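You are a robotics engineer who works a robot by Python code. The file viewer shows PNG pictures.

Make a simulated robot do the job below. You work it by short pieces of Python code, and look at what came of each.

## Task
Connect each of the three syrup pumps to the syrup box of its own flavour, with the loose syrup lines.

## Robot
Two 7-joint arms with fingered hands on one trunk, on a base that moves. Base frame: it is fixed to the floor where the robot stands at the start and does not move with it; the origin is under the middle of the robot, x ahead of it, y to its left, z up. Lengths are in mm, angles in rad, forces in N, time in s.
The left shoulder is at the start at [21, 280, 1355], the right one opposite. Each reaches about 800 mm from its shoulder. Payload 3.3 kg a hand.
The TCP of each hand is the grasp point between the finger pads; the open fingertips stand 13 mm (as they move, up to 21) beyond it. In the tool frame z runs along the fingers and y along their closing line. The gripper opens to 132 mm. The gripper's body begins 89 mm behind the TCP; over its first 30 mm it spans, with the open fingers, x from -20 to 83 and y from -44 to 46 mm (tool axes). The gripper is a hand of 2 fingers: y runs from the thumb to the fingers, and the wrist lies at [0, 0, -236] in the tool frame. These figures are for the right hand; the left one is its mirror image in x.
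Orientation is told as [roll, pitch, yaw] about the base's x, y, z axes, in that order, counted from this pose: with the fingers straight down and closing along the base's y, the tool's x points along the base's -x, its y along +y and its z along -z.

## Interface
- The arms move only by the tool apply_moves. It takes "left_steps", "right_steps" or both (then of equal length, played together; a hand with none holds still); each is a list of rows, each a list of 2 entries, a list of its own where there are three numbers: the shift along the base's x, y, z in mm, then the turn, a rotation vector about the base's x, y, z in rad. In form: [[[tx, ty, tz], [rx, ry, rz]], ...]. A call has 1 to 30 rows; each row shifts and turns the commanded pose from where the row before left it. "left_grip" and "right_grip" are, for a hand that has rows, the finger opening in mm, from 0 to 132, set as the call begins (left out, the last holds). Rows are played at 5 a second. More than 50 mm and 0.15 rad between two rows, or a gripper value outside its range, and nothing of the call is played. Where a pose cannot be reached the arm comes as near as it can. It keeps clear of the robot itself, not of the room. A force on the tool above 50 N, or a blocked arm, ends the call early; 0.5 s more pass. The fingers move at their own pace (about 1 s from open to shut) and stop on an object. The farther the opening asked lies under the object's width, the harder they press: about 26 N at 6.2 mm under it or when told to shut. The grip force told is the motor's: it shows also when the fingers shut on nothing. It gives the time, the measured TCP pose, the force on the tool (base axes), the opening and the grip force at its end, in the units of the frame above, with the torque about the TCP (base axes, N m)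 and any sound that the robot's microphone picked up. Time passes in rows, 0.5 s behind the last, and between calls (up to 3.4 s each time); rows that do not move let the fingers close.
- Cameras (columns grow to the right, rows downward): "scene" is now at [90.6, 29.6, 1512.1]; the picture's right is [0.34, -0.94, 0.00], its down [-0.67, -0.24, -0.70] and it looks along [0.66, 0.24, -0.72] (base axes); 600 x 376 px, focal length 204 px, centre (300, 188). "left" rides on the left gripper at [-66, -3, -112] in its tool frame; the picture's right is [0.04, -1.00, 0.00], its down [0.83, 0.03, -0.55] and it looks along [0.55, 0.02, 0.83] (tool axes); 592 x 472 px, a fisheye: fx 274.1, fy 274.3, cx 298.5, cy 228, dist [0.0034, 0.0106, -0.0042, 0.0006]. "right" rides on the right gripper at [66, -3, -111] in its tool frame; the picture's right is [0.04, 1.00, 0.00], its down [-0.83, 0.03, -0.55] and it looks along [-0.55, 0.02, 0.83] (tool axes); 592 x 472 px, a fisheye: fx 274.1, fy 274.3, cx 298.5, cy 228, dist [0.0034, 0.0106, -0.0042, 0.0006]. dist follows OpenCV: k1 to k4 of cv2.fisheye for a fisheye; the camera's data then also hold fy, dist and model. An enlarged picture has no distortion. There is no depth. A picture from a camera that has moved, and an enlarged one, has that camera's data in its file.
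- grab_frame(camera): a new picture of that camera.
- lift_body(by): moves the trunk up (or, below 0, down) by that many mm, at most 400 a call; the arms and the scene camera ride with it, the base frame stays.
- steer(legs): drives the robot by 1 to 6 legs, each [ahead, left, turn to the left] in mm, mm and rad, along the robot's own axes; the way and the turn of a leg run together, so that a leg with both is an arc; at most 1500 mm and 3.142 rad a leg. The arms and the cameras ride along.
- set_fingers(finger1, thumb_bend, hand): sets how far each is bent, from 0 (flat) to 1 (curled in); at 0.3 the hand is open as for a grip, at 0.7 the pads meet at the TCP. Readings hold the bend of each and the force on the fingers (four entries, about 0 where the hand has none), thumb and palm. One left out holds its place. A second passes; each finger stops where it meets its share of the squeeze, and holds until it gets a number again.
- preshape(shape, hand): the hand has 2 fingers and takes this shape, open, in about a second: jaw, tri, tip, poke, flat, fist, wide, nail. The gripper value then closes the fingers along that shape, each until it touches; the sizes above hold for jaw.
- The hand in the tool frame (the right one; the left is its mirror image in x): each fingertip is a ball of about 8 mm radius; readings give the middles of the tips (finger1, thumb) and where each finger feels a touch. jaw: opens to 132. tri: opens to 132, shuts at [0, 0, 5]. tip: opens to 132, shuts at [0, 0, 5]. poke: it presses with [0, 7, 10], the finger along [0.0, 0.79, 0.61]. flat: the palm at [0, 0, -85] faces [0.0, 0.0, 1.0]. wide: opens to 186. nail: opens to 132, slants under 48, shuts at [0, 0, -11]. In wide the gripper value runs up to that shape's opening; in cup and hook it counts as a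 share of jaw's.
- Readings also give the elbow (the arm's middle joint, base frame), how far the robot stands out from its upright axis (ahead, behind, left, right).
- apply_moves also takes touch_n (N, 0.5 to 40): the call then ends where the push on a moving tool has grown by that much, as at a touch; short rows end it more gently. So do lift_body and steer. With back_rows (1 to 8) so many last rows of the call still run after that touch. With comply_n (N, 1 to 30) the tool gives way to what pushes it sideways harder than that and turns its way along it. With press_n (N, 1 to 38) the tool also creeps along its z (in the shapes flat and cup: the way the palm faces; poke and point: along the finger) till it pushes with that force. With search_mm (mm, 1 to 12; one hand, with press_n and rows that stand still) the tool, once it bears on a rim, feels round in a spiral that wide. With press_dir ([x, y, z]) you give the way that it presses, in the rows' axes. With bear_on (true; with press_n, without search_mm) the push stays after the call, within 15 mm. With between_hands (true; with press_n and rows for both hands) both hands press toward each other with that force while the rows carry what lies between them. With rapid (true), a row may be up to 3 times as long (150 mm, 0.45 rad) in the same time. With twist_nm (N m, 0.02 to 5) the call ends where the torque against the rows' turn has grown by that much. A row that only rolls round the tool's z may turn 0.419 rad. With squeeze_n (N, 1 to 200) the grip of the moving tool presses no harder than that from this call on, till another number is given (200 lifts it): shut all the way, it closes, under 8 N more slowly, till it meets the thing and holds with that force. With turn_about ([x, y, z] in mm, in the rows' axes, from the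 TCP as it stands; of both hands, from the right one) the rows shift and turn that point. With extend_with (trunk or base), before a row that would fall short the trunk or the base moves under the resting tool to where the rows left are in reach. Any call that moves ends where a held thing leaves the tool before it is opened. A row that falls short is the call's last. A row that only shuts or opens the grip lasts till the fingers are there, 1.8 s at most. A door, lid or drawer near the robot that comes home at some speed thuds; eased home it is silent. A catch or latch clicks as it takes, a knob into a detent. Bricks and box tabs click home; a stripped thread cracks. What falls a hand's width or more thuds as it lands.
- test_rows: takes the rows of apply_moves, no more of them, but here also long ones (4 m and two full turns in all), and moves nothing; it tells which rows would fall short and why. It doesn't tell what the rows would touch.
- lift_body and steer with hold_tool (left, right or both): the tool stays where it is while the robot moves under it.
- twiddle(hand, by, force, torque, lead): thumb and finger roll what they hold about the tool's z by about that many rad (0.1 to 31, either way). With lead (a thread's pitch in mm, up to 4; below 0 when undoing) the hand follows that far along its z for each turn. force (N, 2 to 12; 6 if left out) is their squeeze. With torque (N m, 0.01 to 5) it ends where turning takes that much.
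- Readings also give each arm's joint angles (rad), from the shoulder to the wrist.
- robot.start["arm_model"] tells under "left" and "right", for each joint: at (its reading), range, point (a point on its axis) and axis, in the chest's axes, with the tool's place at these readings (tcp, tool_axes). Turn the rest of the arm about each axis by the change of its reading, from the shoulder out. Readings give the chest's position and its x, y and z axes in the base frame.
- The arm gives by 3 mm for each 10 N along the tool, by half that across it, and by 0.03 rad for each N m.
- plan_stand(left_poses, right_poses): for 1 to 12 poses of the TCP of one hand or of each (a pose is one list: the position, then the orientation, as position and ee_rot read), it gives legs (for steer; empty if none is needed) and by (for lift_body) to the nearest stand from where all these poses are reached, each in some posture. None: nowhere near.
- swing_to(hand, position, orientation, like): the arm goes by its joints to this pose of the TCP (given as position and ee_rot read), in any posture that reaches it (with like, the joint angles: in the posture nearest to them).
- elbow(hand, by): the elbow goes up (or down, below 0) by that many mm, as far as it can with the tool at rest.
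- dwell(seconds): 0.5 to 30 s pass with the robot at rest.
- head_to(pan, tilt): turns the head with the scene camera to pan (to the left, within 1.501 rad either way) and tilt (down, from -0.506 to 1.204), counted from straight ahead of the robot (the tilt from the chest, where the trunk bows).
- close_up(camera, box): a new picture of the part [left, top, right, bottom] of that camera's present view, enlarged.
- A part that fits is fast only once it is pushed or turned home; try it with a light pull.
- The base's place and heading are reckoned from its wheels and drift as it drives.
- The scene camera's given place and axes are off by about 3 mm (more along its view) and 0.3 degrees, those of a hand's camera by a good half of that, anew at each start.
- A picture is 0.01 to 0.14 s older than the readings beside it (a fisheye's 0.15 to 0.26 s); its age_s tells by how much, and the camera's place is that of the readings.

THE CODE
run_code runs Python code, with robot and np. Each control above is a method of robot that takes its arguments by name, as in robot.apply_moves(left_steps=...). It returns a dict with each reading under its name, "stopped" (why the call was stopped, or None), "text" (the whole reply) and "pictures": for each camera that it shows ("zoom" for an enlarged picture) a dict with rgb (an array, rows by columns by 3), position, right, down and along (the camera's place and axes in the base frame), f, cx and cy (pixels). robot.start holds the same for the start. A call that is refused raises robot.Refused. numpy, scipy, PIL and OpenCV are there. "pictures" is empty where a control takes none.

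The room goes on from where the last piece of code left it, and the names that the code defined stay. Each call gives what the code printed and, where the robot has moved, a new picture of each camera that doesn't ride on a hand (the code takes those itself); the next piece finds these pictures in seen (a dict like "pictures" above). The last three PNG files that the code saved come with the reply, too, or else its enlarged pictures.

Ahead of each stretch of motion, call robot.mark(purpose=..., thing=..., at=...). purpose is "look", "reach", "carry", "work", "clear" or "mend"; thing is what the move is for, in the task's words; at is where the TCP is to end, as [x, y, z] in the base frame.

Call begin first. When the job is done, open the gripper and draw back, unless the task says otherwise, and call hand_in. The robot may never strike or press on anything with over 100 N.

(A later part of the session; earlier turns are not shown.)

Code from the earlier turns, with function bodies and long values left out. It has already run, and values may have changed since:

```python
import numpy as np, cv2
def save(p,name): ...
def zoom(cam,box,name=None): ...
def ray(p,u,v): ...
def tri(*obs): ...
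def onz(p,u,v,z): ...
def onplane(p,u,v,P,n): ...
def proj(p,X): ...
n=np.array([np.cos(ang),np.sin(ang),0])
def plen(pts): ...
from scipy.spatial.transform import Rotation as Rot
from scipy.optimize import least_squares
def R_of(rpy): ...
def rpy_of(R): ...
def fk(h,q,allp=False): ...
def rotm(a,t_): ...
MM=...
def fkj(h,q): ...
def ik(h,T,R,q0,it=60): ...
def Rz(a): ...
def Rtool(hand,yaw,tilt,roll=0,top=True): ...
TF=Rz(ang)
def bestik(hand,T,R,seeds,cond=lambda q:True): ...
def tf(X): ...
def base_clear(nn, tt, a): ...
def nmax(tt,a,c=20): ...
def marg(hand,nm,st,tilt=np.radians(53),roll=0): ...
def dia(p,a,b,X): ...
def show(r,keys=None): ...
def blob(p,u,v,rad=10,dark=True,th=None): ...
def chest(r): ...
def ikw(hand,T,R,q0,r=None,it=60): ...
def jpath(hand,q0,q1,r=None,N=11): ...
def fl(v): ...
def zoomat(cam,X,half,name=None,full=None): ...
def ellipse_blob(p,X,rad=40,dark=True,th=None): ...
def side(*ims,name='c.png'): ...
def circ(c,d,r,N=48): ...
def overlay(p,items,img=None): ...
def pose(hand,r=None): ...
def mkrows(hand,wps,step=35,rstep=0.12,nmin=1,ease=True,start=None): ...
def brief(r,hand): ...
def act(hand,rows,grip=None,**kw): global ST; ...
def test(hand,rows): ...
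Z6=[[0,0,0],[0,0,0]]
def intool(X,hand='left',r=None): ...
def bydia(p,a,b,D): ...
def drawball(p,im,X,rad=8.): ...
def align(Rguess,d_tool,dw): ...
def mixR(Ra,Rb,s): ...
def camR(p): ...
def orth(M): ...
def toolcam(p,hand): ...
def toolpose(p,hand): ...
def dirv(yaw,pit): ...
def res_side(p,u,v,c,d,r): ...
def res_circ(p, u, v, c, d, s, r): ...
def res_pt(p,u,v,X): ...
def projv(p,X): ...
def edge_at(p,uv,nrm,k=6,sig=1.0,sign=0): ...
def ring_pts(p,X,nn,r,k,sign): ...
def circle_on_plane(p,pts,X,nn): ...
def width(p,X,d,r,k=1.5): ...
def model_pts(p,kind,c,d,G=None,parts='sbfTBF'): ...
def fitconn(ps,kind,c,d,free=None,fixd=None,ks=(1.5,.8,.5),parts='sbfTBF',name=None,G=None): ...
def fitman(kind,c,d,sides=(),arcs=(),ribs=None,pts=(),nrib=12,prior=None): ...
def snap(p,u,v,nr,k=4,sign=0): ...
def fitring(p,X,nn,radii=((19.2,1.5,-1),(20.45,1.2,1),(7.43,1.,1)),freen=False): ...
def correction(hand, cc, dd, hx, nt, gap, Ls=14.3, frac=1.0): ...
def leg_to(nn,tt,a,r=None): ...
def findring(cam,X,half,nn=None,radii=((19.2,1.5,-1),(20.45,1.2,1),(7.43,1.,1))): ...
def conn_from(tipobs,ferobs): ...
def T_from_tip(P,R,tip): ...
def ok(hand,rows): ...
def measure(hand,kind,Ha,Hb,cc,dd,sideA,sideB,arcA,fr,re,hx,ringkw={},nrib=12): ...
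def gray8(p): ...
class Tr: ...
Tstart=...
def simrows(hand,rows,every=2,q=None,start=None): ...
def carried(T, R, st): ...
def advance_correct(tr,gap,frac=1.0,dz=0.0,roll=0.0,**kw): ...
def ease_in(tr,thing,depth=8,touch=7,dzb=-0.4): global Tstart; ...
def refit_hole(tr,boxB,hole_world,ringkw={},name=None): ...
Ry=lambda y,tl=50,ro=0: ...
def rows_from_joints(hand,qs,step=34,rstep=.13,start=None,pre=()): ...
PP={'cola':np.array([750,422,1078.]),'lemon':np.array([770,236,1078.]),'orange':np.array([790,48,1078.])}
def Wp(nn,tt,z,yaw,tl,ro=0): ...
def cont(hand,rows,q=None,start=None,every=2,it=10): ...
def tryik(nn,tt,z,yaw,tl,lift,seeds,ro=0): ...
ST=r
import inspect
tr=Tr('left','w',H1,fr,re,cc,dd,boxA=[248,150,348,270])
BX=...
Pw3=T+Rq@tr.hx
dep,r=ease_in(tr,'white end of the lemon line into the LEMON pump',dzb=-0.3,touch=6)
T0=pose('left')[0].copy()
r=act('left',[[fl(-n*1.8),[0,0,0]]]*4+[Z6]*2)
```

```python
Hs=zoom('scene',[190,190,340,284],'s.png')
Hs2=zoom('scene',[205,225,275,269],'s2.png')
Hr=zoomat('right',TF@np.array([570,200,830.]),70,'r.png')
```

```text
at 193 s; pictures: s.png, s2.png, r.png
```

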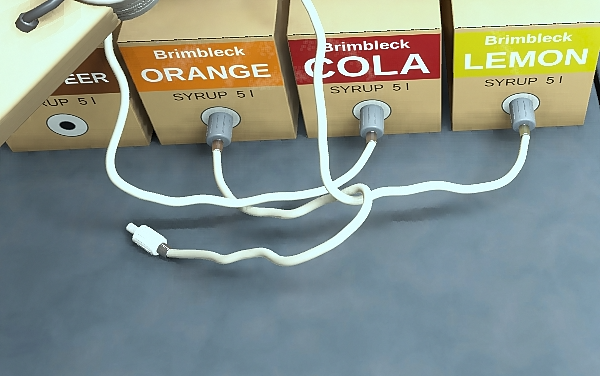

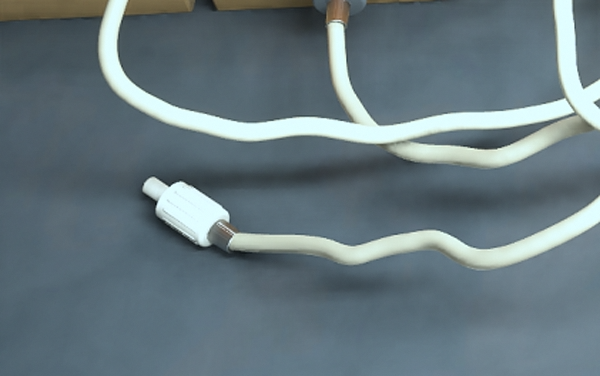

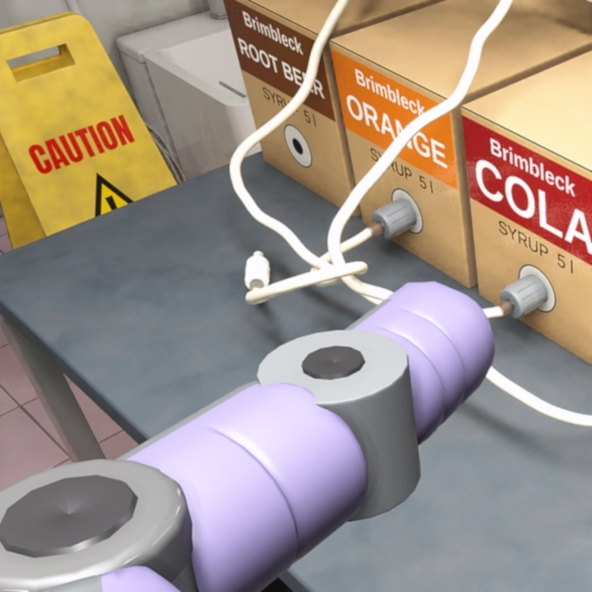

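```python
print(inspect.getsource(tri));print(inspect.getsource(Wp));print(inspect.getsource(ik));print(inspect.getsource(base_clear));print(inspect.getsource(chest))
tipC=onz(Hs2,149,183,828.5);ferC=onz(Hs2,231,240,828.5)
print(tf(tipC),tf(ferC),np.linalg.norm(tipC-ferC))
print(tri([(Hs2,149,183),(Hr,258,254)]) if True else 0)
print({k:tf(v) for k,v in PP.items()})
print(MM['left']['rg'])
```

```text
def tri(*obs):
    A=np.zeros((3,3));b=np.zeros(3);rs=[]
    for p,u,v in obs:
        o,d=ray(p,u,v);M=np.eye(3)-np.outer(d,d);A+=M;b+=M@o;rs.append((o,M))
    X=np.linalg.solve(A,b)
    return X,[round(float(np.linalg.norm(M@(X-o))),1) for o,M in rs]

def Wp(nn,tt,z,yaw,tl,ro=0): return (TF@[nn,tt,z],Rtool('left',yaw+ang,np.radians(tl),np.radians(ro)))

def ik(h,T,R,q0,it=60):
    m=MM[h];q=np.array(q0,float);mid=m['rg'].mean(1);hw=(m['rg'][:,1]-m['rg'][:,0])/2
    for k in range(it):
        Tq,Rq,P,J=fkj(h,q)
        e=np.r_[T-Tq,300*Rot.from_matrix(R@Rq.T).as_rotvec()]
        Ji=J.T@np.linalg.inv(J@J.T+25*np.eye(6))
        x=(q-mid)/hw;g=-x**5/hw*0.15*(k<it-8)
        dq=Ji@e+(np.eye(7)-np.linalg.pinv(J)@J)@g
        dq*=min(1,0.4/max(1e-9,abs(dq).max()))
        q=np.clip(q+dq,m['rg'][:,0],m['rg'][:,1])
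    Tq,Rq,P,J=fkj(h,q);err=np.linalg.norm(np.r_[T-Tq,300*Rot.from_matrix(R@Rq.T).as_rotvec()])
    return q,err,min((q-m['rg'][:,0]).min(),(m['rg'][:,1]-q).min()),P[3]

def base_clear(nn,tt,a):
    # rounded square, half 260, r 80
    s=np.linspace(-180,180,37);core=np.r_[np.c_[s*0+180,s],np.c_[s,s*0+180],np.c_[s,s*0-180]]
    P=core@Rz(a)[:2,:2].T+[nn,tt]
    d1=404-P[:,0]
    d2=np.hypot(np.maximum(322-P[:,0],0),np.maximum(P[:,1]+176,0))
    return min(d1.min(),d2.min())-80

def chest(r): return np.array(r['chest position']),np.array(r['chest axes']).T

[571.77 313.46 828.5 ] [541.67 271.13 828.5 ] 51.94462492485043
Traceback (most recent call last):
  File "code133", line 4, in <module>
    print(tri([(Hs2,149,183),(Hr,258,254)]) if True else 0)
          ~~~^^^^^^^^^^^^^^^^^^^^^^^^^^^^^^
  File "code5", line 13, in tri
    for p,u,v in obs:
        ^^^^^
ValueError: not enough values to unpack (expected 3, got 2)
at 193 s; pictures: none, as the robot has not moved
```

```python
X,e=tri((Hs2,149,183),(Hr,258,254));print(tf(X),e)
print({k:tf(v) for k,v in PP.items()})
print(MM['left']['rg'].T)
C,A=chest(ST)
def iks(hand,Tt,yaw,tilt,st,q0,roll=0):
    nn,tt,a,z=st
    T=Rz(-a)@(np.array(Tt)-[nn,tt,z]);R=Rz(-a)@Rtool(hand,yaw,np.radians(tilt),np.radians(roll),True)
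    q,e,m,el=ik(hand,T,R,q0,60);return q,e,m,Rz(a)@el+[nn,tt,z]
qL=ST['left_joint angles']
ct=tf(C);print(ct)
for z in (1400,1350,1300):
  for tilt in (50,55,60):
    for roll in (0,-15,15):
        q,e,m,el=iks('left',[753,-37,1080],0,tilt,(ct[0],ct[1],-0.4,z),qL,roll)
        print(z,tilt,roll,q,round(e,1),round(m,2),el.round())
```

```text
[574.64 314.39 826.53] [1.5, 1.5]
{'cola': array([ 794.42,  345.49, 1073.76]), 'lemon': array([ 792.56,  153.57, 1073.96]), 'orange': array([ 790.59,  -37.  , 1074.31])}
[[-1.15 -0.4  -2.57  0.03 -1.47 -2.01 -3.  ]
 [ 2.97  2.57  2.57  2.51  1.47  2.01  3.  ]]
[  70.72   40.41 1400.6 ]
1400 50 0 [ 0.89 -0.05 -0.82  0.86  0.45 -1.12  2.27] 0.0 0.35 [ 401.  165. 1235.]
1400 50 -15 [ 0.74 -0.01 -0.59  1.08  0.4  -1.    2.28] 0.0 0.39 [ 385.  190. 1203.]
1400 50 15 [ 1.06 -0.17 -1.02  0.5   0.29 -1.16  2.4 ] 0.0 0.23 [ 400.  124. 1277.]
1400 55 0 [ 0.87 -0.03 -0.92  0.87  0.54 -1.07  2.28] 0.0 0.37 [ 397.  169. 1228.]
1400 55 -15 [ 0.73  0.   -0.69  1.07  0.51 -0.93  2.3 ] 0.0 0.4 [ 382.  193. 1199.]
1400 55 15 [ 1.01 -0.14 -1.11  0.58  0.41 -1.15  2.37] 0.0 0.26 [ 398.  133. 1261.]
1400 60 0 [ 0.86 -0.03 -1.01  0.85  0.63 -1.01  2.3 ] 0.0 0.37 [ 393.  170. 1223.]
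1400 60 -15 [ 0.72  0.01 -0.79  1.03  0.61 -0.86  2.33] 0.0 0.41 [ 379.  192. 1197.]
1400 60 15 [ 0.98 -0.12 -1.2   0.61  0.51 -1.11  2.36] 0.0 0.28 [ 395.  139. 1250.]
1350 50 0 [ 0.94 -0.01 -0.82  1.    0.46 -1.28  2.22] 0.0 0.39 [ 413.  172. 1197.]
1350 50 -15 [ 0.79  0.01 -0.6   1.2   0.42 -1.16  2.24] 0.0 0.41 [ 396.  192. 1164.]
1350 50 15 [ 1.08 -0.11 -0.99  0.72  0.38 -1.33  2.25] 0.0 0.29 [ 413.  138. 1230.]
1350 55 0 [ 0.92  0.01 -0.93  1.02  0.56 -1.23  2.23] 0.0 0.41 [ 411.  178. 1190.]
1350 55 -15 [ 0.78  0.04 -0.71  1.2   0.53 -1.09  2.25] 0.0 0.44 [ 395.  197. 1160.]
1350 55 15 [ 1.04 -0.07 -1.1   0.79  0.48 -1.31  2.24] 0.0 0.33 [ 413.  148. 1218.]
1350 60 0 [ 0.91  0.03 -1.03  1.02  0.66 -1.18  2.24] 0.0 0.43 [ 409.  182. 1185.]
1350 60 -15 [ 0.78  0.05 -0.82  1.18  0.64 -1.03  2.27] 0.0 0.45 [ 394.  199. 1157.]
1350 60 15 [ 1.02 -0.04 -1.2   0.82  0.57 -1.27  2.24] 0.0 0.36 [ 412.  156. 1209.]
1300 50 0 [ 1.01  0.01 -0.82  1.09  0.43 -1.41  2.21] 0.0 0.41 [ 425.  174. 1164.]
1300 50 -15 [ 0.87  0.03 -0.6   1.27  0.42 -1.3   2.22] 0.0 0.43 [ 410.  190. 1131.]
1300 50 15 [ 1.14 -0.07 -0.97  0.84  0.37 -1.46  2.2 ] 0.0 0.33 [ 425.  144. 1196.]
1300 55 0 [ 1.    0.04 -0.93  1.12  0.54 -1.37  2.21] 0.0 0.44 [ 425.  182. 1158.]
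1300 55 -15 [ 0.85  0.06 -0.72  1.29  0.54 -1.24  2.23] 0.0 0.46 [ 410.  197. 1127.]
1300 55 15 [ 1.11 -0.03 -1.08  0.92  0.46 -1.44  2.2 ] 0.0 0.37 [ 427.  156. 1185.]
1300 60 0 [ 0.99  0.07 -1.05  1.14  0.65 -1.32  2.21] 0.0 0.47 [ 425.  187. 1154.]
1300 60 -15 [ 0.85  0.08 -0.84  1.28  0.66 -1.18  2.24] 0.0 0.48 [ 410.  202. 1125.]
1300 60 15 [ 1.09  0.01 -1.19  0.97  0.56 -1.41  2.2 ] 0.0 0.41 [ 428.  165. 1177.]
at 193 s; pictures: none, as the robot has not moved
```

```python
dC=tf(tipC)-tf(ferC);yawC=np.arctan2(dC[1],dC[0]);dC/=np.linalg.norm(dC)
gC=tf(tipC)-dC*(15+14.25+2.5);print(gC,np.degrees(yawC))
for z in (1300,1250,1190,1150):
  for tilt in (45,50,55):
    best=None
    for s in (qL,[.95,.4,-1.15,1.4,-.95,.3,2.2],[.5,-.1,-.3,1.2,.9,-.5,2.0],[.5,.1,.3,1.2,.9,-.5,1.0]):
        q,e,m,el=iks('left',gC,yawC,tilt,(ct[0],ct[1],-0.4,z),s)
        sc=m if e<2 else -e
        if best is None or sc>best[0]: best=(sc,q,e,m,el)
    print(z,tilt,best[1],round(best[2],1),round(best[3],2),best[4].round())
```

```text
[553.37 287.58 828.5 ] 54.58584592545566
1300 45 [ 0.21 -0.35  0.13  1.43  1.38 -0.44  1.42] 0.0 0.05 [ 237.  168. 1039.]
1300 50 [ 0.2  -0.35  0.09  1.36  1.37 -0.34  1.52] 0.0 0.05 [ 233.  169. 1038.]
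1300 55 [ 0.19 -0.35  0.07  1.27  1.36 -0.24  1.61] 0.0 0.05 [ 231.  168. 1038.]
1250 45 [ 0.25 -0.4   0.16  1.64  1.47 -0.4   1.15] 10.0 0.0 [240. 152. 998.]
1250 50 [ 0.21 -0.4   0.1   1.58  1.45 -0.32  1.26] 2.2 0.0 [230. 155. 995.]
1250 55 [ 0.19 -0.4   0.06  1.52  1.43 -0.23  1.36] 1.7 0.0 [224. 156. 993.]
1190 45 [ 0.36 -0.4   0.22  1.87  1.47 -0.29  0.81] 90.1 0.0 [265. 143. 949.]
1190 50 [ 0.29 -0.4   0.12  1.82  1.47 -0.25  0.94] 64.8 0.0 [248. 148. 942.]
1190 55 [ 0.24 -0.4   0.05  1.76  1.47 -0.19  1.06] 44.3 0.0 [235. 151. 937.]
1150 45 [ 0.47 -0.4   0.23  2.01  1.47 -0.18  0.6 ] 145.7 0.0 [288. 134. 922.]
1150 50 [ 0.37 -0.4   0.13  1.96  1.47 -0.16  0.73] 112.9 0.0 [267. 140. 911.]
1150 55 [ 0.3  -0.4   0.06  1.9   1.47 -0.13  0.86] 84.2 0.0 [249. 145. 903.]
at 193 s; pictures: none, as the robot has not moved
```

```python
for z in (1400,1370,1340,1310):
  for tilt in (45,50,55):
   for dy in (0,-0.15):
    best=None
    for s in ([.21,-.35,.13,1.43,1.38,-.44,1.42],qL):
        q,e,m,el=iks('left',gC,yawC+dy,tilt,(ct[0],ct[1],-0.4,z),s)
        sc=m if e<2 else -e
        if best is None or sc>best[0]: best=(sc,q,e,m,el)
    print(z,tilt,dy,best[1],round(best[2],1),round(best[3],2),best[4].round())
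```

```text
1400 45 0 [ 0.27  0.11 -0.77  0.84  1.12 -1.11  2.61] 0.0 0.34 [ 291.  264. 1126.]
1400 45 -0.15 [ 0.19  0.19 -0.8   1.01  1.1  -1.07  2.54] 0.0 0.36 [ 277.  295. 1121.]
1400 50 0 [ 0.32  0.05 -0.84  0.67  1.13 -1.06  2.71] 0.0 0.29 [ 293.  243. 1130.]
1400 50 -0.15 [ 0.23  0.15 -0.9   0.87  1.15 -1.03  2.62] 0.0 0.32 [ 280.  279. 1122.]
1400 55 0 [ 0.37 -0.01 -0.95  0.45  1.06 -1.06  2.89] 0.0 0.11 [ 296.  220. 1136.]
1400 55 -0.15 [ 0.26  0.09 -0.97  0.68  1.16 -0.98  2.72] 0.0 0.28 [ 280.  256. 1124.]
1370 45 0 [ 0.33  0.27 -1.07  1.04  1.24 -1.41  2.65] 0.0 0.23 [ 313.  300. 1104.]
1370 45 -0.15 [ 0.09 -0.14 -0.12  1.2   1.18 -0.58  1.83] 0.0 0.26 [ 229.  227. 1088.]
1370 50 0 [ 0.35  0.21 -1.14  0.9   1.28 -1.37  2.68] 0.0 0.19 [ 312.  279. 1104.]
1370 50 -0.15 [ 0.11 -0.17 -0.11  1.11  1.19 -0.44  1.89] 0.0 0.23 [ 228.  218. 1090.]
1370 55 0 [ 0.37  0.12 -1.16  0.72  1.27 -1.31  2.73] 0.0 0.19 [ 306.  255. 1103.]
1370 55 -0.15 [ 0.13 -0.21 -0.08  0.99  1.19 -0.29  1.95] 0.0 0.19 [ 230.  206. 1093.]
1340 45 0 [ 0.46  0.45 -1.38  1.27  1.19 -1.7   2.86] 0.0 0.14 [ 352.  335. 1099.]
1340 45 -0.15 [ 0.08 -0.19 -0.07  1.36  1.26 -0.58  1.64] 0.0 0.21 [ 220.  218. 1059.]
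1340 50 0 [ 0.21 -0.28  0.04  1.13  1.31 -0.37  1.76] 0.0 0.12 [ 244.  183. 1074.]
1340 50 -0.15 [ 0.08 -0.21 -0.09  1.29  1.25 -0.46  1.71] 0.0 0.19 [ 217.  213. 1060.]
1340 55 0 [ 0.24 -0.3   0.06  1.01  1.3  -0.23  1.84] 0.0 0.1 [ 247.  175. 1078.]
1340 55 -0.15 [ 0.08 -0.23 -0.09  1.2   1.24 -0.33  1.78] 0.0 0.17 [ 216.  207. 1062.]
1310 45 0 [ 0.21 -0.33  0.11  1.38  1.36 -0.45  1.48] 0.0 0.07 [ 238.  173. 1047.]
1310 45 -0.15 [ 0.08 -0.26 -0.    1.51  1.31 -0.55  1.43] 0.0 0.14 [ 214.  202. 1033.]
1310 50 0 [ 0.2  -0.33  0.08  1.31  1.35 -0.35  1.57] 0.0 0.07 [ 235.  173. 1046.]
1310 50 -0.15 [ 0.06 -0.26 -0.04  1.45  1.29 -0.45  1.53] 0.0 0.14 [ 209.  203. 1033.]
1310 55 0 [ 0.2  -0.34  0.07  1.21  1.34 -0.24  1.66] 0.0 0.06 [ 234.  170. 1048.]
1310 55 -0.15 [ 0.06 -0.26 -0.07  1.38  1.28 -0.33  1.61] 0.0 0.14 [ 206.  201. 1033.]
at 193 s; pictures: none, as the robot has not moved
```

```python
def curve3(Pa,la,Pb,lb):
    lb=np.array(lb,float);s=np.linspace(0,len(lb)-1,len(lb)*12);L=np.c_[np.interp(s,range(len(lb)),lb[:,0]),np.interp(s,range(len(lb)),lb[:,1])]
    out=[]
    for u,v in la:
        res=[tri((Pa,u,v),(Pb,a,b)) for a,b in L];i=int(np.argmin([r_[1][0] for r_ in res]))
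        out.append(np.r_[tf(res[i][0]),res[i][1][0]])
    return np.array(out).round()
cA=curve3(Hs,[(240,203),(205,198),(175,201),(145,197),(120,184),(110,165),(115,140),(124,115),(124,85),(113,60),(108,38)],Hr,[(335,270),(310,258),(285,232),(255,210),(240,188),(236,165),(250,142),(280,120),(305,90),(318,45),(342,5)])
cB=curve3(Hs,[(400,190),(368,196),(350,200),(332,192),(325,170),(323,140),(319,100),(318,70),(320,35),(308,5)],Hr,[(385,297),(350,282),(335,255),(338,225),(360,190),(390,152),(420,122),(455,95),(468,70),(478,38),(505,5)])
cC=curve3(Hs,[(165,250),(200,255),(222,259),(255,252),(285,261),(320,252),(350,230),(367,205)],Hr,[(250,297),(290,285),(330,275),(362,268)])
print(cA);print(cB);print(cC)
```

```text
[[519. 178. 955.   2.]
 [580. 235. 860.   0.]
 [551. 247. 909.   2.]
 [569. 283. 886.   1.]
 [571. 301. 906.   0.]
 [582. 308. 920.   0.]
 [600. 304. 933.   0.]
 [619. 297. 945.   0.]
 [643. 298. 958.   0.]
 [661. 308. 974.   0.]
 [676. 312. 987.   0.]]
[[ 522.   46.  953.    0.]
 [ 515.   72.  959.    0.]
 [ 525.   89.  939.    1.]
 [ 547.  107.  913.    0.]
 [ 536.  108.  967.    0.]
 [ 555.  109.  983.    0.]
 [ 585.  112.  998.    0.]
 [ 610.  113. 1008.    0.]
 [ 642.  111. 1018.    0.]
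 [ 666.  122. 1031.    0.]]
[[550. 278. 818.   0.]
 [525. 233. 853.   0.]
 [511. 207. 872.   1.]
 [501. 173. 898.   0.]
 [482. 143. 921.   2.]
 [474. 111. 946.   0.]
 [484.  86. 961.   0.]
 [504.  73. 965.   0.]]
at 193 s; pictures: none, as the robot has not moved
```

```python
T,R=pose('left');Tt=tf(T);print(Tt)
rel=[[fl(n*1.5),[0,0,0]]]*2
wps=[(T-n*14+[0,0,15],R),(T-n*75+[0,0,40],R),Wp(590,180,1105,0.35,48,0),Wp(515,205,1040,yawC-0.12,46,0)]
rows=mkrows('left',wps,step=30,rstep=.1)
print(len(rows));qs=cont('left',rows);print(ok('left',rows))
rows2=mkrows('left',[Wp(*(gC-np.array([np.cos(yawC)*.707,np.sin(yawC)*.707,-.707])*110),yawC,45),Wp(*gC,yawC,45)],start=wps[-1],step=25)
cont('left',rows2,q=qs[-1],start=wps[-1]);print(ok('left',mkrows('left',wps+[Wp(*gC,yawC,45)],step=45,rstep=.14)))
```

```text
[ 772.47  154.81 1082.  ]
14
0 [ 764.  155. 1092.] [ 0.5   0.42 -0.32  1.57 -0.09 -1.19  2.45] err 0.0 m 0.55 wr [ 583.  169. 1243.] el [ 378.  332. 1178.]
2 [ 719.  154. 1118.] [ 0.41  0.43 -0.31  1.82 -0.06 -1.37  2.43] err 0.0 m 0.57 wr [ 537.  168. 1269.] el [ 360.  344. 1167.]
4 [ 664.  161. 1120.] [ 0.46  0.62 -0.64  2.02  0.12 -1.6   2.66] err 0.0 m 0.34 wr [ 484.  152. 1274.] el [ 373.  383. 1190.]
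6 [ 608.  175. 1110.] [ 0.61  0.71 -0.97  2.13  0.13 -1.88  3.  ] err 1.2 m 0.00 wr [ 437.  129. 1267.] el [ 397.  391. 1217.]
8 [ 568.  186. 1095.] [ 0.85  0.7  -1.41  2.14  0.39 -2.01  3.  ] err 65.7 m 0.00 wr [ 410.  108. 1254.] el [ 427.  374. 1247.]
10 [ 536.  196. 1072.] [ 1.2   0.54 -2.03  2.08  0.89 -2.01  3.  ] err 153.7 m 0.00 wr [ 384.   86. 1232.] el [ 465.  315. 1294.]
12 [ 517.  204. 1045.] [ 1.31  0.3  -2.34  1.98  1.19 -2.01  3.  ] err 238.5 m 0.00 wr [ 362.   64. 1210.] el [ 469.  248. 1310.]
13 [ 515.  205. 1040.] [ 1.32  0.27 -2.37  1.96  1.23 -2.01  3.  ] err 253.5 m 0.00 wr [ 359.   59. 1206.] el [ 467.  238. 1310.]
14 rows: left hand would fall short: row 8, 9, 10, 11, 12, 13 (row 8: joint 6, 7 at its end (1 is at the shoulder); short by 3.0 mm and 0.017 rad; another posture of the arm reaches the last pose; with extend_with the robot looks for a place from which the rows are in reach)
left fingertips at the last pose, as now bent (base frame): [[478.0, 269.0, 1037.0], [500.0, 252.0, 1037.0]]
False
0 [ 513.  205. 1028.] [ 1.29  0.26 -2.37  1.91  1.26 -2.01  3.  ] err 243.7 m 0.00 wr [ 362.   59. 1195.] el [ 464.  237. 1301.]
2 [509. 209. 981.] [ 1.1   0.3  -2.28  1.7   1.32 -2.01  3.  ] err 177.1 m 0.00 wr [ 382.   65. 1149.] el [ 446.  256. 1256.]
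4 [508. 217. 935.] [ 0.87  0.34 -2.06  1.47  1.35 -2.01  3.  ] err 85.4 m 0.00 wr [ 403.   79. 1102.] el [ 413.  279. 1208.]
6 [510. 228. 894.] [ 0.63  0.33 -1.77  1.26  1.31 -1.97  3.  ] err 0.0 m 0.00 wr [ 413.   92. 1062.] el [ 371.  289. 1169.]
8 [526. 253. 859.] [ 0.42  0.28 -1.36  1.08  1.22 -1.62  2.87] err 0.0 m 0.14 wr [ 429.  117. 1026.] el [ 326.  293. 1141.]
10 [549. 282. 833.] [ 0.32  0.24 -1.03  0.95  1.01 -1.33  2.87] err 0.0 m 0.13 wr [ 452.  146. 1000.] el [ 306.  292. 1132.]
11 [553. 288. 828.] [ 0.31  0.22 -0.97  0.92  0.98 -1.28  2.86] err 0.0 m 0.14 wr [456. 151. 996.] el [ 304.  290. 1131.]
16 rows: left hand would fall short: row 6, 7, 8, 9 (row 6: joint 6, 7 at its end (1 is at the shoulder); short by 11.0 mm and 0.052 rad; another posture of the arm reaches the last pose; with extend_with the robot looks for a place from which the rows are in reach)
left fingertips at the last pose, as now bent (base frame): [[506.0, 354.0, 825.0], [530.0, 340.0, 825.0]]
False
at 193 s; pictures: scene
```

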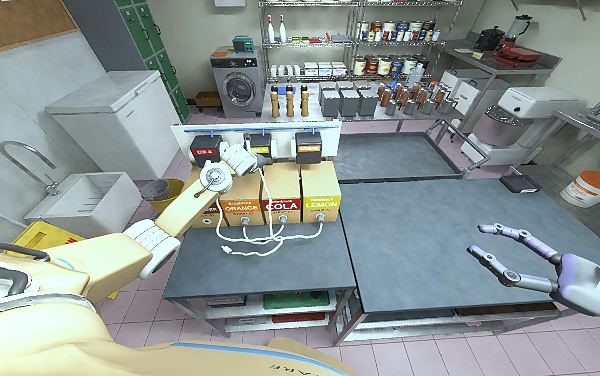

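```python
fw=np.array([np.cos(yawC),np.sin(yawC),0])
def onaxis(d,tl=46): return gC-(fw*np.sin(np.radians(tl))-np.array([0,0,np.cos(np.radians(tl))]))*d
for nm,mid in dict(a=[Wp(600,190,1090,0.05,58,0),Wp(520,210,1000,0.35,56,0),Wp(*onaxis(115),0.8,48,0)],
                   b=[Wp(600,190,1090,0.0,60,0),Wp(525,210,1000,0.25,58,0),Wp(*onaxis(115),0.7,50,0)]).items():
    wps=[(T-n*14+[0,0,15],R),(T-n*70+[0,0,35],R)]+mid+[Wp(*onaxis(50),yawC,46),Wp(*gC,yawC,46)]
    rows=mkrows('left',wps,step=30,rstep=.1);print(nm,len(rows))
    simrows('left',rows,every=3);print(ok('left',rows))
```

```text
a 21
0 [ 743.  234. 1093.] [ 0.51  0.43 -0.33  1.57 -0.11 -1.19  2.47] err 0.0 wr [ 561.  229. 1244.] el [ 342.  372. 1179.]
3 [ 666.  229. 1116.] [ 0.37  0.56 -0.45  1.96 -0.02 -1.43  2.59] err 0.0 wr [ 481.  219. 1263.] el [ 315.  414. 1176.]
6 [ 581.  251. 1092.] [ 1.33  0.89 -2.18  2.22  0.43 -1.62  3.  ] err 110.4 wr [ 384.  222. 1219.] el [ 404.  461. 1335.]
9 [ 512.  260. 1031.] [ 1.41  0.38 -2.57  2.15  0.96 -1.98  3.  ] err 153.9 wr [ 332.  154. 1192.] el [ 447.  322. 1333.]
12 [487. 266. 967.] [ 1.17  0.22 -2.57  1.81  1.38 -2.01  3.  ] err 131.3 wr [ 333.  127. 1132.] el [ 421.  282. 1268.]
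15 [480. 272. 910.] [ 0.8   0.31 -2.15  1.38  1.44 -2.01  3.  ] err 33.3 wr [ 369.  134. 1068.] el [ 366.  316. 1192.]
18 [510. 325. 849.] [ 0.35  0.23 -1.15  0.97  1.19 -1.43  2.77] err 0.0 wr [ 426.  177. 1013.] el [ 279.  316. 1134.]
20 [520. 344. 828.] [ 0.31  0.21 -0.99  0.89  0.99 -1.28  2.87] err 0.0 wr [437. 196. 993.] el [ 272.  316. 1131.]
21 rows: left hand would fall short: row 13, 14, 15, 16 (row 13: the arm would meet the robot's body; short by 16.0 mm and 0.087 rad; another posture of the arm reaches the last pose; with extend_with the robot looks for a place from which the rows are in reach)
left fingertips at the last pose, as now bent (base frame): [[506.0, 354.0, 825.0], [530.0, 340.0, 825.0]]
False
b 22
0 [ 744.  234. 1092.] [ 0.51  0.43 -0.33  1.57 -0.1  -1.19  2.47] err 0.0 wr [ 562.  229. 1243.] el [ 342.  372. 1179.]
3 [ 669.  228. 1116.] [ 0.37  0.55 -0.43  1.96 -0.03 -1.41  2.57] err 0.0 wr [ 484.  221. 1263.] el [ 314.  411. 1173.]
6 [ 586.  250. 1094.] [ 1.54  0.78 -2.53  2.21  0.69 -1.57  3.  ] err 111.2 wr [ 385.  230. 1216.] el [ 423.  439. 1369.]
9 [ 521.  260. 1037.] [ 1.47  0.4  -2.57  2.19  0.76 -1.92  3.  ] err 192.2 wr [ 330.  158. 1197.] el [ 450.  326. 1349.]
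12 [491. 266. 972.] [ 1.23  0.24 -2.57  1.91  1.27 -2.01  3.  ] err 134.4 wr [ 326.  128. 1146.] el [ 428.  285. 1281.]
15 [480. 270. 917.] [ 0.89  0.28 -2.39  1.46  1.47 -2.01  3.  ] err 51.6 wr [ 345.  143. 1065.] el [ 379.  308. 1205.]
18 [500. 308. 868.] [ 0.44  0.26 -1.41  1.04  1.38 -1.63  2.72] err 0.0 wr [ 412.  161. 1031.] el [ 297.  318. 1142.]
21 [520. 344. 828.] [ 0.31  0.21 -1.    0.89  0.99 -1.28  2.88] err 0.0 wr [437. 196. 993.] el [ 273.  316. 1131.]
22 rows: left hand would fall short: row 14, 16, 17, 18 (row 14: the arm would meet the robot's body; short by 10.0 mm and 0.052 rad; another posture of the arm reaches the last pose; with extend_with the robot looks for a place from which the rows are in reach)
left fingertips at the last pose, as now bent (base frame): [[506.0, 354.0, 825.0], [530.0, 340.0, 825.0]]
False
at 193 s; pictures: scene
```

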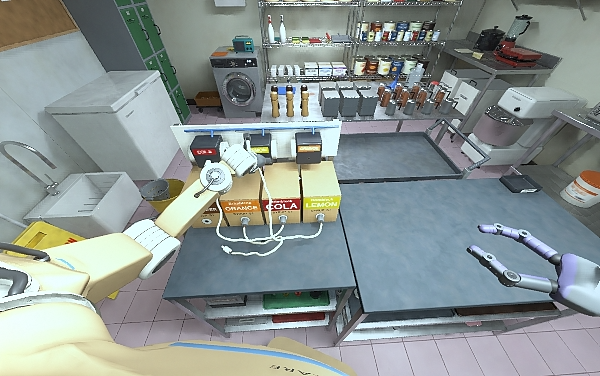

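```python
C,A=chest(ST)
def fkw(hand,q):
    Tq,Rq,P,J=fkj(hand,np.array(q));return A@Tq+C,A@Rq,[A@p+C for p in P]
def desc(Rm):
    Rt=TF.T@Rm;z=Rt[:,2];yaw=np.arctan2(z[1],z[0]);tl=np.arccos(-z[2]);y=Rt[:,1]
    return round(yaw,2),round(np.degrees(tl)),round(np.degrees(np.arcsin(y[2])))
def posik(hand,Tt,qref,w=np.ones(7),Rref=None,wr=0):
    m=MM[hand]
    def f(q):
        Tq,Rq,P=fkw(hand,q);e=list(tf(Tq)-Tt)+list(20*w*(q-qref))+[200*max(0,abs(q[5])-1.35)]
        if Rref is not None: e+=list(wr*Rot.from_matrix(Rq@Rref.T).as_rotvec())
        return e
    s=least_squares(f,np.clip(qref,m['rg'][:,0]+.16,m['rg'][:,1]-.16),bounds=(m['rg'][:,0]+.15,m['rg'][:,1]-.15));return s.x
q0=np.array(ST['left_joint angles']);qG=np.array([0.3,0.08,-0.8,0.78,1.12,-1.08,2.66])
Rg=Wp(*gC,yawC,46)[1]
pts=[(702,155,1117),(655,165,1110),(610,178,1088),(565,192,1055),(530,205,1010),(510,214,960),(505,220,910),(533,259,863)]
for i,p in enumerate(pts):
    s=(i)/(len(pts))
    Rref=mixR(R,Rg,min(1,s*1.2))
    q=posik('left',np.array(p),q0*(1-s)+qG*s,Rref=Rref,wr=40)
    Tq,Rq,P=fkw('left',q);print(p,q,desc(Rq),'wr',tf(P[5]).round(),'el',tf(P[3]).round())
```

```text
(702, 155, 1117) [ 0.36  0.48 -0.33  1.9  -0.07 -1.35  2.5 ] (np.float64(-0.1), 52, -7) wr [ 518.  174. 1262.] el [ 350.  362. 1165.]
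(655, 165, 1110) [ 0.2   0.56 -0.38  2.09  0.11 -1.36  2.52] (np.float64(-0.14), 53, -12) wr [ 471.  191. 1253.] el [ 320.  395. 1160.]
(610, 178, 1088) [ 0.06  0.62 -0.43  2.21  0.29 -1.36  2.53] (np.float64(-0.17), 50, -16) wr [ 434.  208. 1239.] el [ 292.  421. 1160.]
(565, 192, 1055) [-0.06  0.65 -0.49  2.28  0.46 -1.36  2.55] (np.float64(-0.18), 45, -19) wr [ 404.  221. 1221.] el [ 267.  441. 1162.]
(530, 205, 1010) [-0.12  0.66 -0.59  2.25  0.65 -1.36  2.58] (np.float64(-0.14), 38, -19) wr [ 388.  225. 1192.] el [ 254.  446. 1161.]
(510, 214, 960) [-0.08  0.61 -0.73  2.11  0.87 -1.35  2.57] (np.float64(-0.01), 33, -18) wr [ 384.  216. 1155.] el [ 254.  431. 1152.]
(505, 220, 910) [ 0.04  0.49 -0.89  1.84  1.18 -1.35  2.51] (np.float64(0.26), 31, -15) wr [ 392.  190. 1109.] el [ 265.  387. 1135.]
(533, 259, 863) [ 0.43 -0.   -0.98  0.63  1.32 -1.34  2.57] (np.float64(1.12), 48, 4) wr [ 459.  100. 1017.] el [ 308.  216. 1143.]
at 193 s; pictures: none, as the robot has not moved
```

```python
def jplan(hand,qa,qb,guide,N=12,wg=.25,j6max=1.38,mg=.2,extra=None):
    m=MM[hand];guide=np.array(guide,float);sg=np.r_[0,np.cumsum(np.linalg.norm(np.diff(guide,axis=0),axis=1))]
    ss=np.linspace(0,sg[-1],200);G=np.c_[[np.interp(ss,sg,guide[:,k]) for k in range(3)]].T
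    def f(x):
        Q=np.r_[[qa],x.reshape(N,7),[qb]];e=list((60*np.diff(Q,2,axis=0)).ravel())+list((25*np.diff(Q,axis=0)).ravel())
        for q in Q[1:-1]:
            Tq,Rq,P=fkw(hand,q);p=tf(Tq);d=G-p;i=np.argmin((d**2).sum(1));i=min(max(i,1),198);tg_=G[i+1]-G[i-1];tg_/=np.linalg.norm(tg_)
            e+=list(wg*(d[i]-(d[i]@tg_)*tg_));e.append(300*max(0,abs(q[5])-j6max))
            if extra: e+=extra(q,Tq,Rq,P)
        return np.array(e)
    x0=np.array([qa+(qb-qa)*(i+1)/(N+1) for i in range(N)]);lo=np.tile(m['rg'][:,0]+mg,N);hi=np.tile(m['rg'][:,1]-mg,N)
    s=least_squares(f,np.clip(x0.ravel(),lo+1e-3,hi-1e-3),bounds=(lo,hi),max_nfev=25)
    return np.r_[[qa],s.x.reshape(N,7),[qb]]
Ta,Ra=T-n*60+[0,0,32],R
qa=ikw('left',Ta,Ra,q0,it=8)[0]
Tb,Rb=Wp(*onaxis(30),yawC-.05,45);qb=ikw('left',Tb,Rb,qG,it=60)[0];print(qa,qb)
Q=jplan('left',qa,qb,[tf(Ta),(620,175,1095),(535,205,1010),(505,225,910),tf(Tb)],N=8)
W=[]
for q in Q:
    Tq,Rq,P=fkw('left',q);W.append((Tq,Rq));print(tf(Tq).round(),q,desc(Rq),'wr',tf(P[5]).round(),'el',tf(P[3]).round())
wps=[(T-n*14+[0,0,15],R)]+W+[Wp(*gC,yawC,46)]
rows=mkrows('left',wps,step=30,rstep=.1);print(len(rows),ok('left',rows))
```

```text
[ 0.4   0.45 -0.32  1.85 -0.1  -1.37  2.5 ] [ 0.26  0.11 -0.85  0.97  1.34 -1.16  2.41]
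[ 712.  155. 1114.] [ 0.4   0.45 -0.32  1.85 -0.1  -1.37  2.5 ] (np.float64(-0.08), 50, -6) wr [ 531.  169. 1265.] el [ 358.  351. 1167.]
[ 684.  161. 1110.] [ 0.29  0.48 -0.35  1.97  0.1  -1.37  2.49] (np.float64(-0.1), 51, -12) wr [ 501.  180. 1258.] el [ 336.  369. 1158.]
[ 655.  167. 1105.] [ 0.2   0.51 -0.39  2.09  0.3  -1.37  2.48] (np.float64(-0.13), 51, -18) wr [ 472.  191. 1253.] el [ 315.  384. 1153.]
[ 625.  173. 1086.] [ 0.11  0.52 -0.44  2.15  0.49 -1.37  2.47] (np.float64(-0.15), 49, -23) wr [ 449.  200. 1241.] el [ 296.  394. 1148.]
[ 582.  187. 1025.] [ 0.01  0.51 -0.51  2.13  0.67 -1.38  2.46] (np.float64(-0.11), 41, -22) wr [ 429.  205. 1204.] el [ 270.  400. 1142.]
[534. 212. 945.] [-0.05  0.47 -0.6   1.99  0.83 -1.38  2.45] (np.float64(0.07), 31, -15) wr [ 413.  204. 1148.] el [ 248.  396. 1135.]
[519. 237. 892.] [-0.03  0.41 -0.66  1.78  0.97 -1.34  2.44] (np.float64(0.35), 28, -10) wr [ 413.  199. 1101.] el [ 247.  378. 1128.]
[529. 257. 864.] [ 0.06  0.34 -0.72  1.53  1.1  -1.28  2.43] (np.float64(0.6), 32, -6) wr [ 426.  186. 1065.] el [ 259.  349. 1123.]
[538. 268. 850.] [ 0.16  0.24 -0.78  1.26  1.22 -1.22  2.42] (np.float64(0.79), 38, -3) wr [ 436.  166. 1037.] el [ 273.  310. 1121.]
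[541. 270. 849.] [ 0.26  0.11 -0.85  0.97  1.34 -1.16  2.41] (np.float64(0.9), 45, 0) wr [ 437.  139. 1017.] el [ 284.  266. 1124.]
22 rows: every row is in reach
left fingertips at the last pose, as now bent (base frame): [[506.0, 354.0, 825.0], [530.0, 340.0, 825.0]]
22 True
at 193 s; pictures: scene
```

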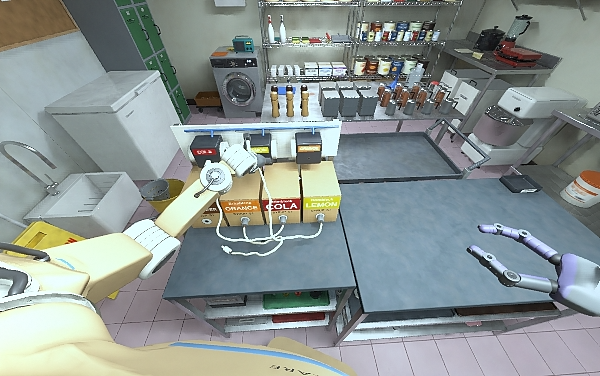

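```python
for tilt in (44,48,52):
    for roll in (-10,0,10):
        q,e,m,el=iks('left',[773,-37,1081],0,tilt,(ct[0],ct[1],-0.4,1400),qL,roll);print(tilt,roll,q,round(e,1),round(m,2),el.round())
        if e>2: reach=False
q,e,m,el=iks('left',[773,-37,1081],0,46,(ct[0],ct[1],-0.4,1400),qL,0)
if e<1 and m>.2:
    robot.mark(purpose='clear',thing='white end of the lemon line',at=fl(Ta))
    r=act('left',[[fl(n*1.5),[0,0,0]]]*2)
    r=act('left',[Z6]*2,grip=36)
    T,R=pose('left')
    Wm=((W[4][0]+W[5][0])/2,mixR(W[4][1],W[5][1],.5))
    rows=mkrows('left',[(T-n*14+[0,0,15],R)]+W[:5]+[Wm],step=30,rstep=.1)
    if ok('left',rows):
        robot.mark(purpose='reach',thing='white end of the orange line',at=fl(TF@gC))
        r=act('left',rows,grip=34)
        G1=robot.grab_frame(camera='left')['pictures']['left'];save(G1,'g1.png')
        Hs=zoom('scene',[190,130,340,284],'s.png')
        Hr=zoomat('right',TF@np.array([620,170,930.]),90,'r.png')
```

```text
44 -10 [ 0.89 -0.06 -0.5   0.84  0.25 -1.04  2.27] 0.0 0.34 [ 405.  168. 1240.]
44 0 [ 1.02 -0.11 -0.65  0.62  0.26 -1.07  2.3 ] 0.0 0.29 [ 412.  145. 1270.]
44 10 [ 1.19 -0.19 -0.88  0.29  0.   -1.05  2.58] 5.4 0.21 [ 411.  115. 1313.]
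48 -10 [ 0.86 -0.04 -0.58  0.88  0.33 -1.    2.28] 0.0 0.36 [ 401.  172. 1231.]
48 0 [ 0.97 -0.09 -0.73  0.68  0.33 -1.05  2.3 ] 0.0 0.31 [ 408.  151. 1257.]
48 10 [ 1.14 -0.19 -0.93  0.33  0.12 -1.03  2.53] 0.0 0.21 [ 407.  116. 1300.]
52 -10 [ 0.84 -0.03 -0.65  0.89  0.4  -0.95  2.29] 0.0 0.37 [ 397.  175. 1224.]
52 0 [ 0.94 -0.08 -0.8   0.72  0.41 -1.02  2.31] 0.0 0.32 [ 404.  155. 1248.]
52 10 [ 1.07 -0.16 -0.97  0.46  0.27 -1.04  2.44] 0.0 0.24 [ 404.  127. 1279.]
{'stopped': None, 'time': 193.6, 'left_position': [752.2, 234.9, 1081.9], 'left_ee_rot': [-0.163, -0.867, 0.243], 'left_contact_force': [3.4, -1.2, 0.7], 'left_wrist_torque': [0.0, -0.02, -0.05], 'left_width': 15.2, 'left_gripper_force': 26.0, 'left_fingertips': [[0.1, 13.4, 3.5], [-0.2, -14.1, 3.6]], 'left_finger forces': [22.4, 0.0, 0.1, 0.0, 23.6, 0.1], 'left_joint angles': [0.517, 0.428, -0.349, 1.52, -0.091, -1.154, 2.471]}
  >> left joints allow a turn about the tool's z of: [6.283, -1.92]
{'stopped': None, 'time': 195.0, 'left_position': [751.5, 235.1, 1081.5], 'left_ee_rot': [-0.163, -0.866, 0.244], 'left_contact_force': [0.2, 0.1, -0.2], 'left_wrist_torque': [-0.01, -0.01, -0.02], 'left_width': 37.5, 'left_gripper_force': 0.1, 'left_fingertips': [[-0.3, 26.7, 5.0], [-0.4, -26.6, 4.1]], 'left_finger forces': [0.0, 0.1, 0.0, 0.0, 0.0, 0.0], 'left_joint angles': [0.518, 0.426, -0.349, 1.517, -0.091, -1.155, 2.471]}
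  >> left joints allow a turn about the tool's z of: [6.283, -1.92]
13 rows: every row is in reach
left fingertips at the last pose, as now bent (base frame): [[524.0, 278.0, 972.0], [550.0, 236.0, 990.0]]
{'stopped': None, 'time': 198.0, 'left_position': [534.9, 258.5, 985.1], 'left_ee_rot': [-0.383, -0.511, 0.762], 'left_contact_force': [-1.0, -0.2, 0.4], 'left_wrist_torque': [0.0, 0.02, -0.04], 'left_width': 33.1, 'left_gripper_force': 0.0, 'left_fingertips': [[0.3, 25.5, 4.7], [0.5, -25.1, 4.8]], 'left_finger forces': [0.1, 0.0, 0.0, 0.0, 0.1, 0.0], 'left_joint angles': [-0.017, 0.569, -0.571, 2.089, 0.578, -1.4, 2.674]}
  >> left joints allow a turn about the tool's z of: [6.283, -1.745]
at 198 s; pictures: scene, g1.png, s.png, r.png
```

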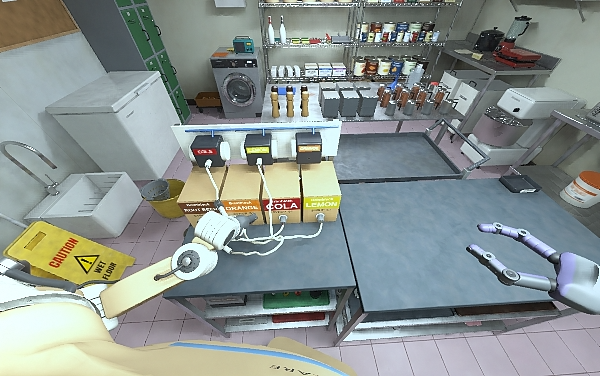

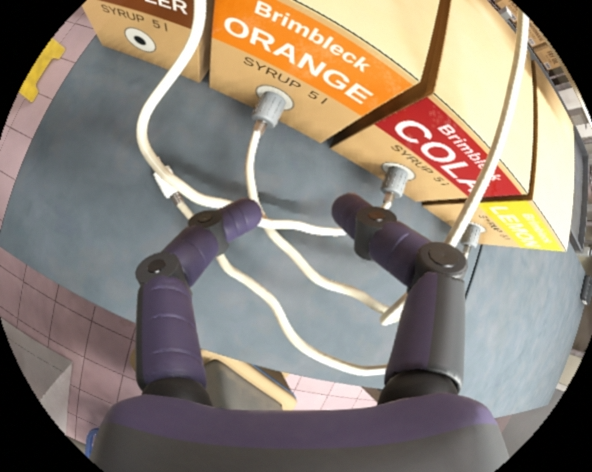

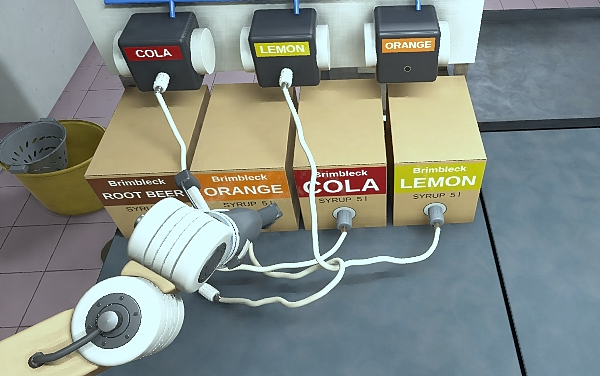

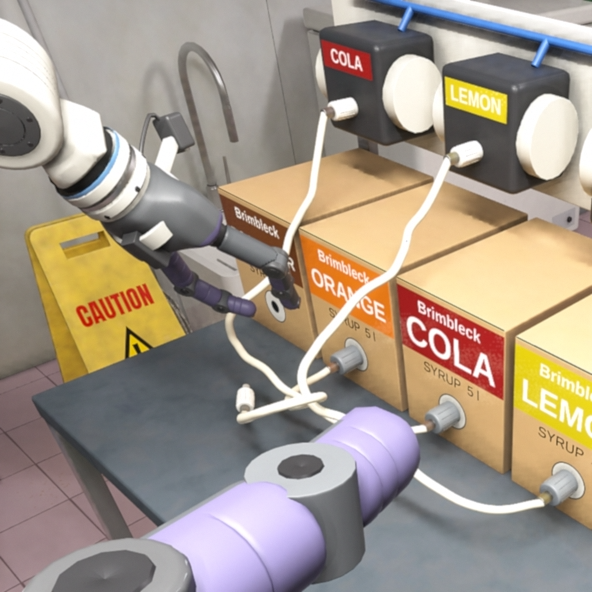

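```python
G2=zoom('left',[110,90,290,270],'g2.png')
lA=[(200,10),(193,45),(172,75),(152,102),(141,130),(147,153),(165,175),(190,192),(215,203),(245,214),(265,223),(300,226),(335,231)]
rA=[(322,110),(315,180),(295,225),(280,262),(262,285),(245,297),(230,320),(233,338),(245,356),(265,368),(285,388),(300,397),(320,410),(340,418)]
cA=curve3(G1,lA,Hr,rA);print(cA)
sA=[(117,0),(108,50),(120,85),(160,110),(200,124),(250,130),(300,126),(350,133),(380,134),(450,120),(520,113),(570,107),(598,88)]
cA2=curve3(G1,lA[3:],Hs2,sA);print(cA2)
lC=[(190,215),(222,262),(250,285),(275,305),(288,335),(305,352),(340,367),(382,371)]
cC=curve3(G1,lC,Hs,[(220,300),(250,303),(275,298),(295,305),(320,292),(338,277),(343,263)]);print(cC)
```

```text
[[ 655.  308.  963.    0.]
 [ 634.  300.  952.    0.]
 [ 746.  431.  634.    0.]
 [ 635.  369.  792.    0.]
 [ 582.  327.  880.    0.]
 [ 568.  305.  895.    4.]
 [ 557.  280.  910.    3.]
 [ 550.  258.  923.    0.]
 [ 552.  239.  908.    0.]
 [ 554.  216.  907.    0.]
 [ 549.  213.  983.    0.]
 [ 566.  166.  883.    0.]
 [ 556.  188. 1003.    0.]]
[[587. 298. 953.   2.]
 [563. 283. 987.   1.]
 [561. 296. 928.   0.]
 [554. 280. 918.   0.]
 [551. 259. 909.   0.]
 [552. 240. 905.   0.]
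 [554. 215. 896.   0.]
 [555. 196. 890.   0.]
 [566. 165. 880.   0.]
 [578. 126. 865.   0.]]
[[535. 258. 836.   0.]
 [510. 214. 874.   0.]
 [504. 188. 893.   0.]
 [498. 166. 906.   0.]
 [484. 154. 926.   0.]
 [476. 138. 930.   0.]
 [477. 114. 947.   0.]
 [486.  88. 962.   0.]]
at 198 s; pictures: g2.png
```

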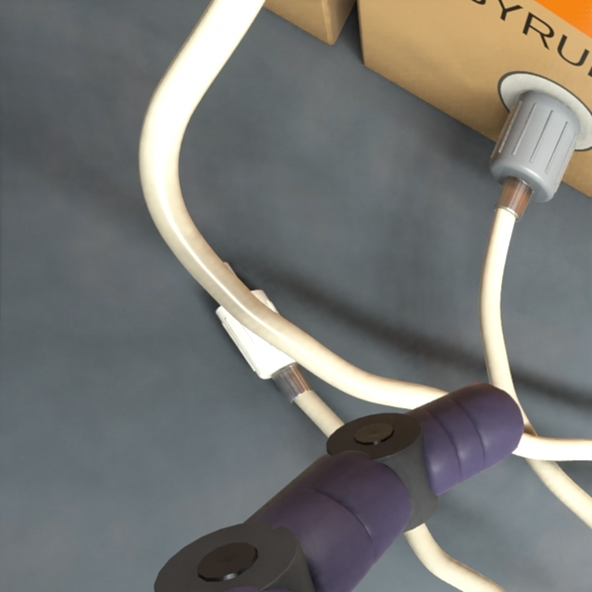

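```python
fe,e1=tri((G2,298,396),(Hs2,231,240));tp,e2=tri((G2,231,268),(Hs2,149,183));print(tf(fe),e1,tf(tp),e2,np.linalg.norm(fe-tp))
print(tf(onz(G2,298,396,831)),tf(onz(G2,231,268,828)))
hA=np.array([(655,308,963),(634,300,952),(590,300,942),(561,296,928),(554,280,918),(551,259,909),(552,240,905),(554,215,896),(555,196,890),(566,165,880),(578,126,865)],float)
hC=np.array([(535,258,836),(510,214,874),(504,188,893),(498,166,906),(484,154,926),(476,138,930),(477,114,947),(486,88,962),(504,73,965)],float)
hB=np.array([(515,72,950),(525,95,950),(536,108,967),(555,109,983),(585,112,998),(610,113,1008),(642,111,1018),(666,122,1031),(735,150,1070)],float)
def dens(h,k=6):
    s=np.linspace(0,len(h)-1,(len(h)-1)*k+1);return np.c_[[np.interp(s,range(len(h)),h[:,i]) for i in range(3)]].T@TF.T
HA,HC,HB=dens(hA),dens(hC),dens(hB)
def segd(P,a,b):
    a=np.array(a,float);b=np.array(b,float);t=np.clip((P-a)@(b-a)/((b-a)@(b-a)),0,1);return np.linalg.norm(P-a-t[:,None]*(b-a),axis=1)
def handclear(Tq,Rq,H,w=30):
    P=(H-Tq)@Rq;d=[]
    for s in(1,-1):
        d+=[segd(P,[0,s*(w/2+8),5],[0,s*42,-28])-10,segd(P,[0,s*42,-28],[0,s*33,-90])-13]
    d+=[segd(P,[0,-22,-105],[0,22,-105])-23,segd(P,[0,0,-110],[0,0,-150])-30,segd(P,[0,0,-175],[0,0,-240])-42,segd(P,[-66,0,-112],[-78,0,-130])-20]
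    d=np.array(d)-4;return round(d.min()),int(d.min(1).argmin())
for yw in (yawC,yawC-.1,yawC-.2):
    for tl in (40,43,46):
        Tq,Rq=Wp(*gC,yw,tl);print(round(np.degrees(yw)),tl,'A',handclear(Tq,Rq,HA),'C',handclear(Tq,Rq,HC[3:]))
```

```text
[540.34 272.5  830.06] [1.9, 1.9] [573.36 314.56 825.67] [0.0, 0.0] 53.649623697331585
[539.68 274.21 831.  ] [573.08 313.9  828.  ]
55 40 A (-11, 3) C (7, 5)
55 43 A (-8, 3) C (1, 6)
55 46 A (-5, 3) C (-7, 6)
49 40 A (-5, 3) C (9, 5)
49 43 A (-2, 3) C (5, 5)
49 46 A (1, 3) C (0, 4)
43 40 A (0, 3) C (10, 4)
43 43 A (3, 3) C (4, 4)
43 46 A (6, 3) C (-1, 4)
at 198 s; pictures: none, as the robot has not moved
```

```python
C,A=chest(ST)
gC=np.array([553.2,289.5,828.5]);yawG=np.radians(46);tlG=43
fw=np.array([np.cos(yawG),np.sin(yawG),0])
def hc(Tq,Rq,H,w=30):
    P=(H-Tq)@Rq;d=[]
    for s in(1,-1):
        d+=[segd(P,[0,s*(w/2+8),5],[0,s*42,-28])-10,segd(P,[0,s*42,-28],[0,s*33,-90])-13]
    d+=[segd(P,[0,-22,-105],[0,22,-105])-23,segd(P,[0,0,-110],[0,0,-150])-30,segd(P,[0,0,-175],[0,0,-240])-42,segd(P,[-66,0,-112],[-78,0,-130])-20]
    return (np.array(d)-4).min()
def extra(q,Tq,Rq,P): return [1.5*max(0,10-hc(Tq,Rq,HA)),1.5*max(0,10-hc(Tq,Rq,HC[3:])),1.5*max(0,10-hc(Tq,Rq,HB)),2*max(0,850-Tq[2])]
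q0=np.array(ST['left_joint angles']);T,R=pose('left')
hov=gC-fw*12+[0,0,20]
Tb,Rb=Wp(*hov,yawG,tlG-1);qb=ikw('left',Tb,Rb,[0.2,0.2,-0.8,1.15,1.15,-1.15,2.5],it=8)[0];print(qb,hc(Tb,Rb,HA),hc(Tb,Rb,HC[3:]))
Q=jplan('left',q0,qb,[tf(T),(525,215,945),(512,240,895),hov],N=7,extra=extra,wg=.15,j6max=1.42)
W=[]
for q in Q:
    Tq,Rq,P=fkw('left',q);W.append((Tq,Rq));print(tf(Tq).round(),q,desc(Rq),round(hc(Tq,Rq,HA)),round(hc(Tq,Rq,HC[3:])),round(hc(Tq,Rq,HB)))
rows=mkrows('left',W[1:-1]+[(Tb,Rb)],step=22,rstep=.08);print(len(rows),ok('left',rows))
Tq,Rq=T.copy(),R.copy()
for dt,dr in rows:
    Tq=Tq+dt;Rq=Rot.from_rotvec(dr).as_matrix()@Rq;print(round(hc(Tq,Rq,HA)),round(hc(Tq,Rq,HC[3:])),end=' | ')
```

```text
[ 0.19  0.25 -0.85  1.18  1.23 -1.2   2.42] -5.498867877407022 16.702306272804663
[557. 200. 987.] [-0.02  0.57 -0.57  2.09  0.58 -1.4   2.67] (np.float64(-0.03), 36, -19) 60 85 47
[545. 205. 953.] [-0.01  0.52 -0.62  1.99  0.68 -1.39  2.65] (np.float64(0.06), 33, -17) 30 55 44
[538. 213. 925.] [ 0.01  0.48 -0.66  1.88  0.77 -1.38  2.62] (np.float64(0.17), 30, -14) 13 34 53
[548. 229. 908.] [ 0.05  0.46 -0.69  1.76  0.87 -1.35  2.59] (np.float64(0.31), 31, -12) 3 32 65
[559. 254. 897.] [ 0.08  0.44 -0.72  1.65  0.96 -1.33  2.55] (np.float64(0.46), 34, -10) 9 40 80
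[560. 263. 886.] [ 0.11  0.42 -0.76  1.56  1.04 -1.3   2.51] (np.float64(0.55), 35, -8) 10 43 82
[564. 268. 882.] [ 0.15  0.38 -0.79  1.47  1.12 -1.27  2.47] (np.float64(0.6), 38, -7) 9 47 82
[528. 283. 848.] [ 0.12  0.33 -0.85  1.34  1.19 -1.25  2.43] (np.float64(0.76), 38, -1) 7 11 88
[545. 281. 849.] [ 0.19  0.25 -0.85  1.18  1.23 -1.2   2.42] (np.float64(0.8), 42, 0) -5 17 69
13 rows: every row is in reach
left fingertips at the last pose, as now bent (base frame): [[494.0, 353.0, 844.0], [534.0, 323.0, 844.0]]
13 True
50 77 | 37 63 | 23 47 | 13 34 | 4 31 | 3 35 | 9 41 | 10 45 | -1 46 | -6 25 | 7 11 | 0 18 | -5 17 |
at 198 s; pictures: scene
```

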